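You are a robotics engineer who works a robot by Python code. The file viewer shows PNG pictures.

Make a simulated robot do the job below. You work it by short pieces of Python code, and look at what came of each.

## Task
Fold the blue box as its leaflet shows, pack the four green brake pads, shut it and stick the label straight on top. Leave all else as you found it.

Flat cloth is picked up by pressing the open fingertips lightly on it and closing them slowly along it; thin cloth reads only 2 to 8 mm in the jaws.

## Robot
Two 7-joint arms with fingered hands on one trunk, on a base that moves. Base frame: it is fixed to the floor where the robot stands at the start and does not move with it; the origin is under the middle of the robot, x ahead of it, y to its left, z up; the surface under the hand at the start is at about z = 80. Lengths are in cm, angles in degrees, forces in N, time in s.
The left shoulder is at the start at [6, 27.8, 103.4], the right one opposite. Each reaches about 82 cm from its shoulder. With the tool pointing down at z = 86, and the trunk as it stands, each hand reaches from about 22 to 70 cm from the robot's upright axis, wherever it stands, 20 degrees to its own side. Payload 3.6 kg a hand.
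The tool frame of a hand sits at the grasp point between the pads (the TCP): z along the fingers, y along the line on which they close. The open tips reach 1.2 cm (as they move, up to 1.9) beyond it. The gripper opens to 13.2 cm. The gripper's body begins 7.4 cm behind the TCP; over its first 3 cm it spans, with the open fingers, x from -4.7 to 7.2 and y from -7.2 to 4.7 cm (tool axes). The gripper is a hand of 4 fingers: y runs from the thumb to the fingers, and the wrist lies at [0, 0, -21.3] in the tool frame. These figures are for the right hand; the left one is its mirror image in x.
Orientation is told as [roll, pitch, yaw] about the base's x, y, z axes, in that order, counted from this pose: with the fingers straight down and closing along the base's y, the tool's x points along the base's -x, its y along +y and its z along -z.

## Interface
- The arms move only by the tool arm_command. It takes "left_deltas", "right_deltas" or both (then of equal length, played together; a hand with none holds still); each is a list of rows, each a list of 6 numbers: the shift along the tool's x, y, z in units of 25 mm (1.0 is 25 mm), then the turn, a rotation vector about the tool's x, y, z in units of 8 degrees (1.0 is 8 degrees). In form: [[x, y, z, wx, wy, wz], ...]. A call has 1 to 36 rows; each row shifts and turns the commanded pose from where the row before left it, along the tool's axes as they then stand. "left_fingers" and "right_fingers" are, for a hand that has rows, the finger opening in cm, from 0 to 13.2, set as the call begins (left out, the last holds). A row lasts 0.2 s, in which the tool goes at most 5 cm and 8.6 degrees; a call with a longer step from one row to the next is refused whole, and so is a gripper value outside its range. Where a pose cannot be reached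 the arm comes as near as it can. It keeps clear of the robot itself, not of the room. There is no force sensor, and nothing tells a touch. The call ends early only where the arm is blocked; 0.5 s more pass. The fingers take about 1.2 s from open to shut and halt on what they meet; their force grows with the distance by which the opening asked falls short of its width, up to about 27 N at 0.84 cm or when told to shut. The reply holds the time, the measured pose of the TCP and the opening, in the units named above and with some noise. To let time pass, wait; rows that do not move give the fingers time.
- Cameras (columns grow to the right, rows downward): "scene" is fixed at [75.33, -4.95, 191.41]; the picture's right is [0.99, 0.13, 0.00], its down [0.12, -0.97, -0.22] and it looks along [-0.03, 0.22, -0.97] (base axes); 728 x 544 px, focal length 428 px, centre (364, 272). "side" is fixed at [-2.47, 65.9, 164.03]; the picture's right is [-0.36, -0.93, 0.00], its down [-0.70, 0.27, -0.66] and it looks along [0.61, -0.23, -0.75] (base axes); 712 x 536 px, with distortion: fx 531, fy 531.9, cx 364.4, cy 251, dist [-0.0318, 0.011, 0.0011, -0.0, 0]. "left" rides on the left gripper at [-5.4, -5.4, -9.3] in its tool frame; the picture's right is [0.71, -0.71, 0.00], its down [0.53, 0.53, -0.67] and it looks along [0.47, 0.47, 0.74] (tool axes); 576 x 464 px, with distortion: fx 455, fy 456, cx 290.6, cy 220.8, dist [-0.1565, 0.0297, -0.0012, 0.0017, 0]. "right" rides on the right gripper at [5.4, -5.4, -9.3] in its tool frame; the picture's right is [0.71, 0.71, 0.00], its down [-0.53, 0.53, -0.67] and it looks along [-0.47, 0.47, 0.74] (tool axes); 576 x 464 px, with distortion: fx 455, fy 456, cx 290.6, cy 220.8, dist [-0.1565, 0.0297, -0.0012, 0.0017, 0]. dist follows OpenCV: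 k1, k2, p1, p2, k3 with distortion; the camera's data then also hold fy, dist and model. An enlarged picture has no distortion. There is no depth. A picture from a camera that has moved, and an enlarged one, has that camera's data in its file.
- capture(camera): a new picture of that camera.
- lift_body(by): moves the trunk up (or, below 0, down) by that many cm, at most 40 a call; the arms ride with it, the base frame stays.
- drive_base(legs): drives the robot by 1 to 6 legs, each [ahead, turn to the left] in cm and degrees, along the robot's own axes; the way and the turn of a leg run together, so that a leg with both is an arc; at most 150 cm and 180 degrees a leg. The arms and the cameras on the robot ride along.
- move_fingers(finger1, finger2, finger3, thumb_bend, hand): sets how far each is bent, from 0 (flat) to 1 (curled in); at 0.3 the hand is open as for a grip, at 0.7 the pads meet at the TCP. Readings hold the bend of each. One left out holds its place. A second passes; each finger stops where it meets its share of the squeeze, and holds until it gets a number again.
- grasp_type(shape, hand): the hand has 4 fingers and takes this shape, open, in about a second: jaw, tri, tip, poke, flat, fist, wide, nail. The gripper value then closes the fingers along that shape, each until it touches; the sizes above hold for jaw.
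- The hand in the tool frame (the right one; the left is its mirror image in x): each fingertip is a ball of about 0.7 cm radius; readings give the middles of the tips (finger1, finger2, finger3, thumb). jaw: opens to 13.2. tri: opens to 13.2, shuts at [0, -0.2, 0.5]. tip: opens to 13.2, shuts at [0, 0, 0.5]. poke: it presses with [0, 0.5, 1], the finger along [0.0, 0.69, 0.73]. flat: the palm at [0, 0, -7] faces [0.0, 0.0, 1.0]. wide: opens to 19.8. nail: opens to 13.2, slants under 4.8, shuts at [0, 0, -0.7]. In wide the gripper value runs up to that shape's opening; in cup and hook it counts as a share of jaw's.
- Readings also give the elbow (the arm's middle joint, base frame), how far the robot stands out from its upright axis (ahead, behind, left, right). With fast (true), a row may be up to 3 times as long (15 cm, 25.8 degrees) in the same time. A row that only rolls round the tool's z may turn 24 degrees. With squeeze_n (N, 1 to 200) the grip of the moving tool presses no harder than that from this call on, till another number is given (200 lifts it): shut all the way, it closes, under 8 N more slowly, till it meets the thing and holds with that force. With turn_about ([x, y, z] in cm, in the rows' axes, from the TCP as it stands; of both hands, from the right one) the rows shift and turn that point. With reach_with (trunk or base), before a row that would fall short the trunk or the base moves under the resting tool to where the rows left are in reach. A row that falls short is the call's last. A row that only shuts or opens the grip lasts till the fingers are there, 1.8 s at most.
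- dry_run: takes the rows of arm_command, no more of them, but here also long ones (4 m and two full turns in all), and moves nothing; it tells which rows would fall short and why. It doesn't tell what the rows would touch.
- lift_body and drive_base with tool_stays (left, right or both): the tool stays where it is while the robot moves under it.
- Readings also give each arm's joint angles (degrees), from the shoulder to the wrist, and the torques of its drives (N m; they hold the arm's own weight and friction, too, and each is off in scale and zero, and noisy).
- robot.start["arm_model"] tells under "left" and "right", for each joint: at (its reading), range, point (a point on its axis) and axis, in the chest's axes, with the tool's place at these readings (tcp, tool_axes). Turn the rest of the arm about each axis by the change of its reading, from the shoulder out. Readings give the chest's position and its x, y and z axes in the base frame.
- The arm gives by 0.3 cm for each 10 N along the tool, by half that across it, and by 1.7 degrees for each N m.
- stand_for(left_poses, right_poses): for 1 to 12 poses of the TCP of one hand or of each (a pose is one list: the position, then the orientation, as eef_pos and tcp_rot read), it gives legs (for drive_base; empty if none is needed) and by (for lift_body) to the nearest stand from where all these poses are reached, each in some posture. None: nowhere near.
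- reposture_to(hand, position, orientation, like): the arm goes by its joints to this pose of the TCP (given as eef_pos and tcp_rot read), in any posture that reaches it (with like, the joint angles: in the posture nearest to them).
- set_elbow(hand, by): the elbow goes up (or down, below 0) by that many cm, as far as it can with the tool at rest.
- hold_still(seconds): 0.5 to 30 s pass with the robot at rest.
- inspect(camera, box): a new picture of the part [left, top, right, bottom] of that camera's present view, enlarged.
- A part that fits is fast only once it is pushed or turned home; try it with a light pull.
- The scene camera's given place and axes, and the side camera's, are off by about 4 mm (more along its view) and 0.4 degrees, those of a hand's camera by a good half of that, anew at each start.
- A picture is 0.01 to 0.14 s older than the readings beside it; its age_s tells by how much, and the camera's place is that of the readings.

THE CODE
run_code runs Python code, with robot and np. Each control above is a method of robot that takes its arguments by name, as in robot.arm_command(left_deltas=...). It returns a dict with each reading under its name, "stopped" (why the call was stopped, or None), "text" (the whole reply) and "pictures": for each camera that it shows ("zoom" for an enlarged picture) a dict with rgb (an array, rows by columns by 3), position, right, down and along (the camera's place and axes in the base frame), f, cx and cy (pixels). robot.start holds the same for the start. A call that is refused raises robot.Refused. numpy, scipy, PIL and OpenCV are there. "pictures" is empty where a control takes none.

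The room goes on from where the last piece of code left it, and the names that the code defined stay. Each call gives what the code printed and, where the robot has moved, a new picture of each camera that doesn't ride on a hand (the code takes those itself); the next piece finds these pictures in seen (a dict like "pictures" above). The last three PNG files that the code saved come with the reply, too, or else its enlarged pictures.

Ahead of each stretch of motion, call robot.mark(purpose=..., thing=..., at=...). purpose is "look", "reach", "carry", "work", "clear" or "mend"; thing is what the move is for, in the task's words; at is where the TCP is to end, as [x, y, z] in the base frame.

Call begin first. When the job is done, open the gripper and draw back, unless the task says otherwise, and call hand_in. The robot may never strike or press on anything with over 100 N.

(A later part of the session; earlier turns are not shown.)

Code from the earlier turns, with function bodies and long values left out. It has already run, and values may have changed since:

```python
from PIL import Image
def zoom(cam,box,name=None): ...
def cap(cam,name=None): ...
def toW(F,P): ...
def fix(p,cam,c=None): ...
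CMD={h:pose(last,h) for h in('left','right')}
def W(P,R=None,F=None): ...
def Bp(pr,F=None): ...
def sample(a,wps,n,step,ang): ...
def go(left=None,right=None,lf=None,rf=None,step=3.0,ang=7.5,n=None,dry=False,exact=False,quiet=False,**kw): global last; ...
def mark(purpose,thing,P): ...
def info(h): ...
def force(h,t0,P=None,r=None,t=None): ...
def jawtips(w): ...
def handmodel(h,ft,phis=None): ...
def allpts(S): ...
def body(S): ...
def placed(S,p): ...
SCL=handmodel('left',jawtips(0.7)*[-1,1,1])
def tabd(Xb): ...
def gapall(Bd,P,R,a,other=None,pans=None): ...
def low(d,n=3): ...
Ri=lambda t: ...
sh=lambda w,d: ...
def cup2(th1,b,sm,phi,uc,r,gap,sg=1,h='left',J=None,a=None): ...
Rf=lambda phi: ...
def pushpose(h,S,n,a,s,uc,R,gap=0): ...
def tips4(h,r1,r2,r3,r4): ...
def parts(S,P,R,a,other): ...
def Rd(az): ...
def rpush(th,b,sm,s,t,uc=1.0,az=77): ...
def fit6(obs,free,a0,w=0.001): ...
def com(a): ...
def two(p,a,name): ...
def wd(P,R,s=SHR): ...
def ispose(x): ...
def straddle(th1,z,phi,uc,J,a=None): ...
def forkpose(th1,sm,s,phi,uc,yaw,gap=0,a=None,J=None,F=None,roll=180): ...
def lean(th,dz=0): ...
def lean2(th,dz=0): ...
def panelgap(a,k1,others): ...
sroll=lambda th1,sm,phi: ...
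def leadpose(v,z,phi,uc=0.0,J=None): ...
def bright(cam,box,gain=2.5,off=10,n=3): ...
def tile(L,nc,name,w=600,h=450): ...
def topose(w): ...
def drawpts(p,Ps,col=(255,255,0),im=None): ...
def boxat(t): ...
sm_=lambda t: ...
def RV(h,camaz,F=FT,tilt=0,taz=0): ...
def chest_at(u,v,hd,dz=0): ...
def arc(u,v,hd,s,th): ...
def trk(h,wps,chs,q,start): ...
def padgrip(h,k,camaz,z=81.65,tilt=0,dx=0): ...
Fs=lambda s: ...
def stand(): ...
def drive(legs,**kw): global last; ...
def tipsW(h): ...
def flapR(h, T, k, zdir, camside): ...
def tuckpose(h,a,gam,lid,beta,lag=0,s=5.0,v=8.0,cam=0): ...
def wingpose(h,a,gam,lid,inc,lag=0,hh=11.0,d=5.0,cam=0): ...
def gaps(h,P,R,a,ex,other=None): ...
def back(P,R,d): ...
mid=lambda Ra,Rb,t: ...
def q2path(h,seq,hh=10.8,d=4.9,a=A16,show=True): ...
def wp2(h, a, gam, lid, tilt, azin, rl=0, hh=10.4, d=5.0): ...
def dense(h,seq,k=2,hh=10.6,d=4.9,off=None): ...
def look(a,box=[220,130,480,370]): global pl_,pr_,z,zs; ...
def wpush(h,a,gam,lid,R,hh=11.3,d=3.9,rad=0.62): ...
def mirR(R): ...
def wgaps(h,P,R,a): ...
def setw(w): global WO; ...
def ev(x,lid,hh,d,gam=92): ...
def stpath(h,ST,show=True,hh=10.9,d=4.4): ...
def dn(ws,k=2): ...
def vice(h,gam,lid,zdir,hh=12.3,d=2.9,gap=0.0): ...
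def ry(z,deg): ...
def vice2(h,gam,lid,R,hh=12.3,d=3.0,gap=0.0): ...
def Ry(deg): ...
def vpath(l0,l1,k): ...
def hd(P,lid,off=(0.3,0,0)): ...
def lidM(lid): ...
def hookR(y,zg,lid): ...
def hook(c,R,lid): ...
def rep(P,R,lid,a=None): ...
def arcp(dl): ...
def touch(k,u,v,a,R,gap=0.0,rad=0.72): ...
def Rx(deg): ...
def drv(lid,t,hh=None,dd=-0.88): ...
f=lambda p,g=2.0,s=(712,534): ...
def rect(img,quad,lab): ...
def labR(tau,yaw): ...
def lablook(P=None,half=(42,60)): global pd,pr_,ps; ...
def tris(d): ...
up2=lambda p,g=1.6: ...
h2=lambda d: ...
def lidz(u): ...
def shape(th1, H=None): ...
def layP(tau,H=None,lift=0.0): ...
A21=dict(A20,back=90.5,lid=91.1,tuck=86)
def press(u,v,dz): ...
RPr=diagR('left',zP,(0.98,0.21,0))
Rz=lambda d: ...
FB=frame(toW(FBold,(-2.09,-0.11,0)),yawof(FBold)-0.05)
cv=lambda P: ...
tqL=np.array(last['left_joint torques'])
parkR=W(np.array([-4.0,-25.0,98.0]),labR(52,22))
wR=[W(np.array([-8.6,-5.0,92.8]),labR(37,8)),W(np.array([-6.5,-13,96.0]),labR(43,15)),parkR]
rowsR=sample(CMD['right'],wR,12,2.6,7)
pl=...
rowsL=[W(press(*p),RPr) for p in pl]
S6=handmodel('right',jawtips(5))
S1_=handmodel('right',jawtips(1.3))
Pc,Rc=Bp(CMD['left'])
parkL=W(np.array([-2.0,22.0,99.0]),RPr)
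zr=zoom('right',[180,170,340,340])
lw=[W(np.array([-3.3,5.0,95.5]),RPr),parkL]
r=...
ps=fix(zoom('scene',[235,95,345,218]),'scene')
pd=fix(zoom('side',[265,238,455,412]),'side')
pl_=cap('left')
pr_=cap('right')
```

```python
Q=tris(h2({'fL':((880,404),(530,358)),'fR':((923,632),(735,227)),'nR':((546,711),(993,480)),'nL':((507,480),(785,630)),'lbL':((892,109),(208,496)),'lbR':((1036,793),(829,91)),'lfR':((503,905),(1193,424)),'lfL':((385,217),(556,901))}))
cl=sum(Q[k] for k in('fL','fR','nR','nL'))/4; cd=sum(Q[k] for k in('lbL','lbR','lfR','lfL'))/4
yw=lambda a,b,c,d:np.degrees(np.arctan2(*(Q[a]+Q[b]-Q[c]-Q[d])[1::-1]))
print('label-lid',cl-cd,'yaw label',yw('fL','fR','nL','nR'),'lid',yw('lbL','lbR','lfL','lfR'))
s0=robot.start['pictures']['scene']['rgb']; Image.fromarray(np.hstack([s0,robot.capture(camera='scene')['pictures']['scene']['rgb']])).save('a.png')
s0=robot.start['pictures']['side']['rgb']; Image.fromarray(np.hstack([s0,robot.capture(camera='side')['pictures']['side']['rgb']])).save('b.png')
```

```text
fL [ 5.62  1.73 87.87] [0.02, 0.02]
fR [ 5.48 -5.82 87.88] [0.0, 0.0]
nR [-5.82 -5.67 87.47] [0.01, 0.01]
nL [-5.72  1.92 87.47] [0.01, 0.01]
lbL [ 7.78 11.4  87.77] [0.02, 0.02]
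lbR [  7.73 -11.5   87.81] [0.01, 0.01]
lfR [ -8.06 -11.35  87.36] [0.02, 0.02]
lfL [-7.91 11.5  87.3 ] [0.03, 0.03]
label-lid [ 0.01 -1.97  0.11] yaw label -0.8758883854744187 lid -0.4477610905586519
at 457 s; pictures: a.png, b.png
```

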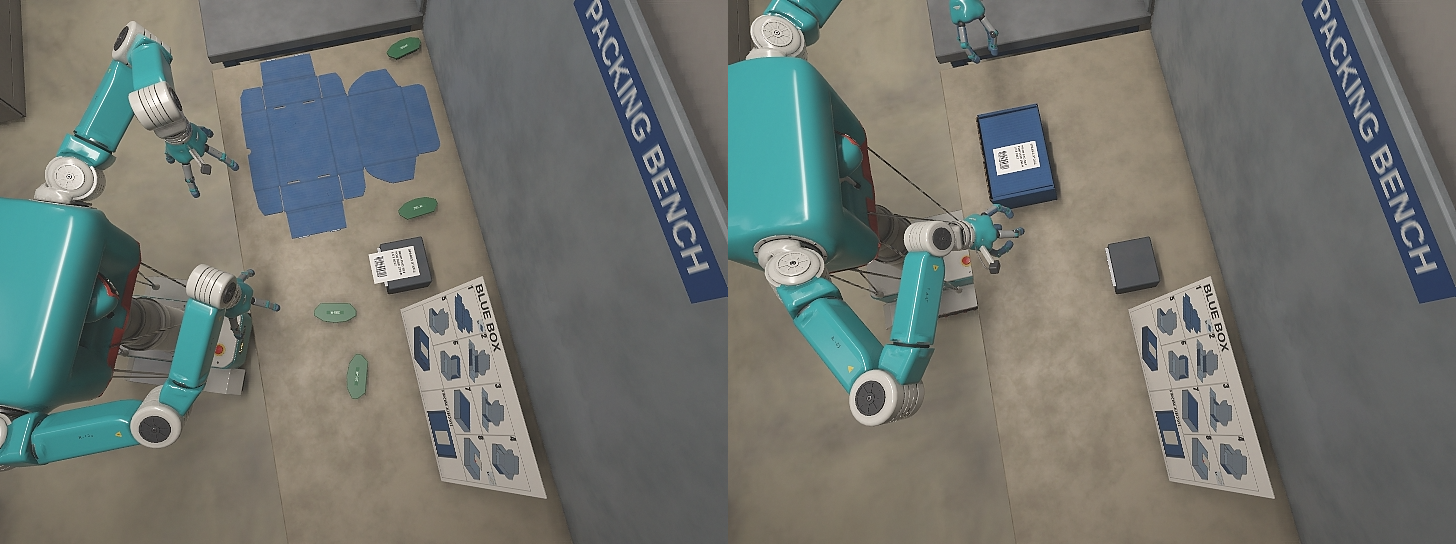

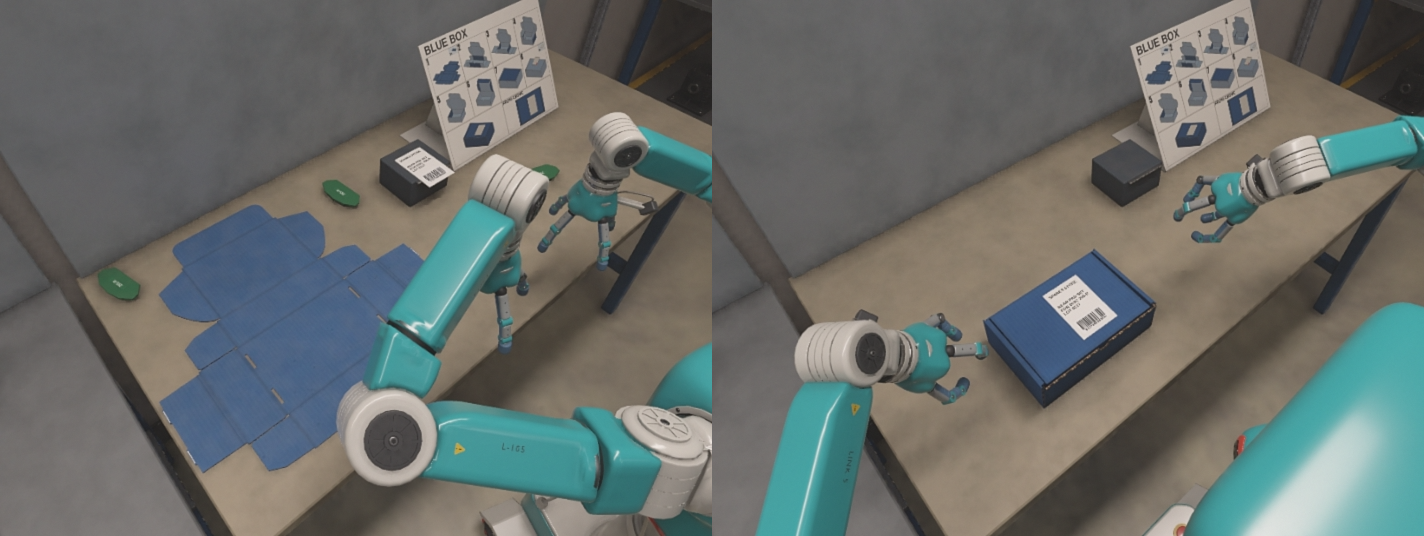

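Request:
hand_in()

```text
Handed in.
```

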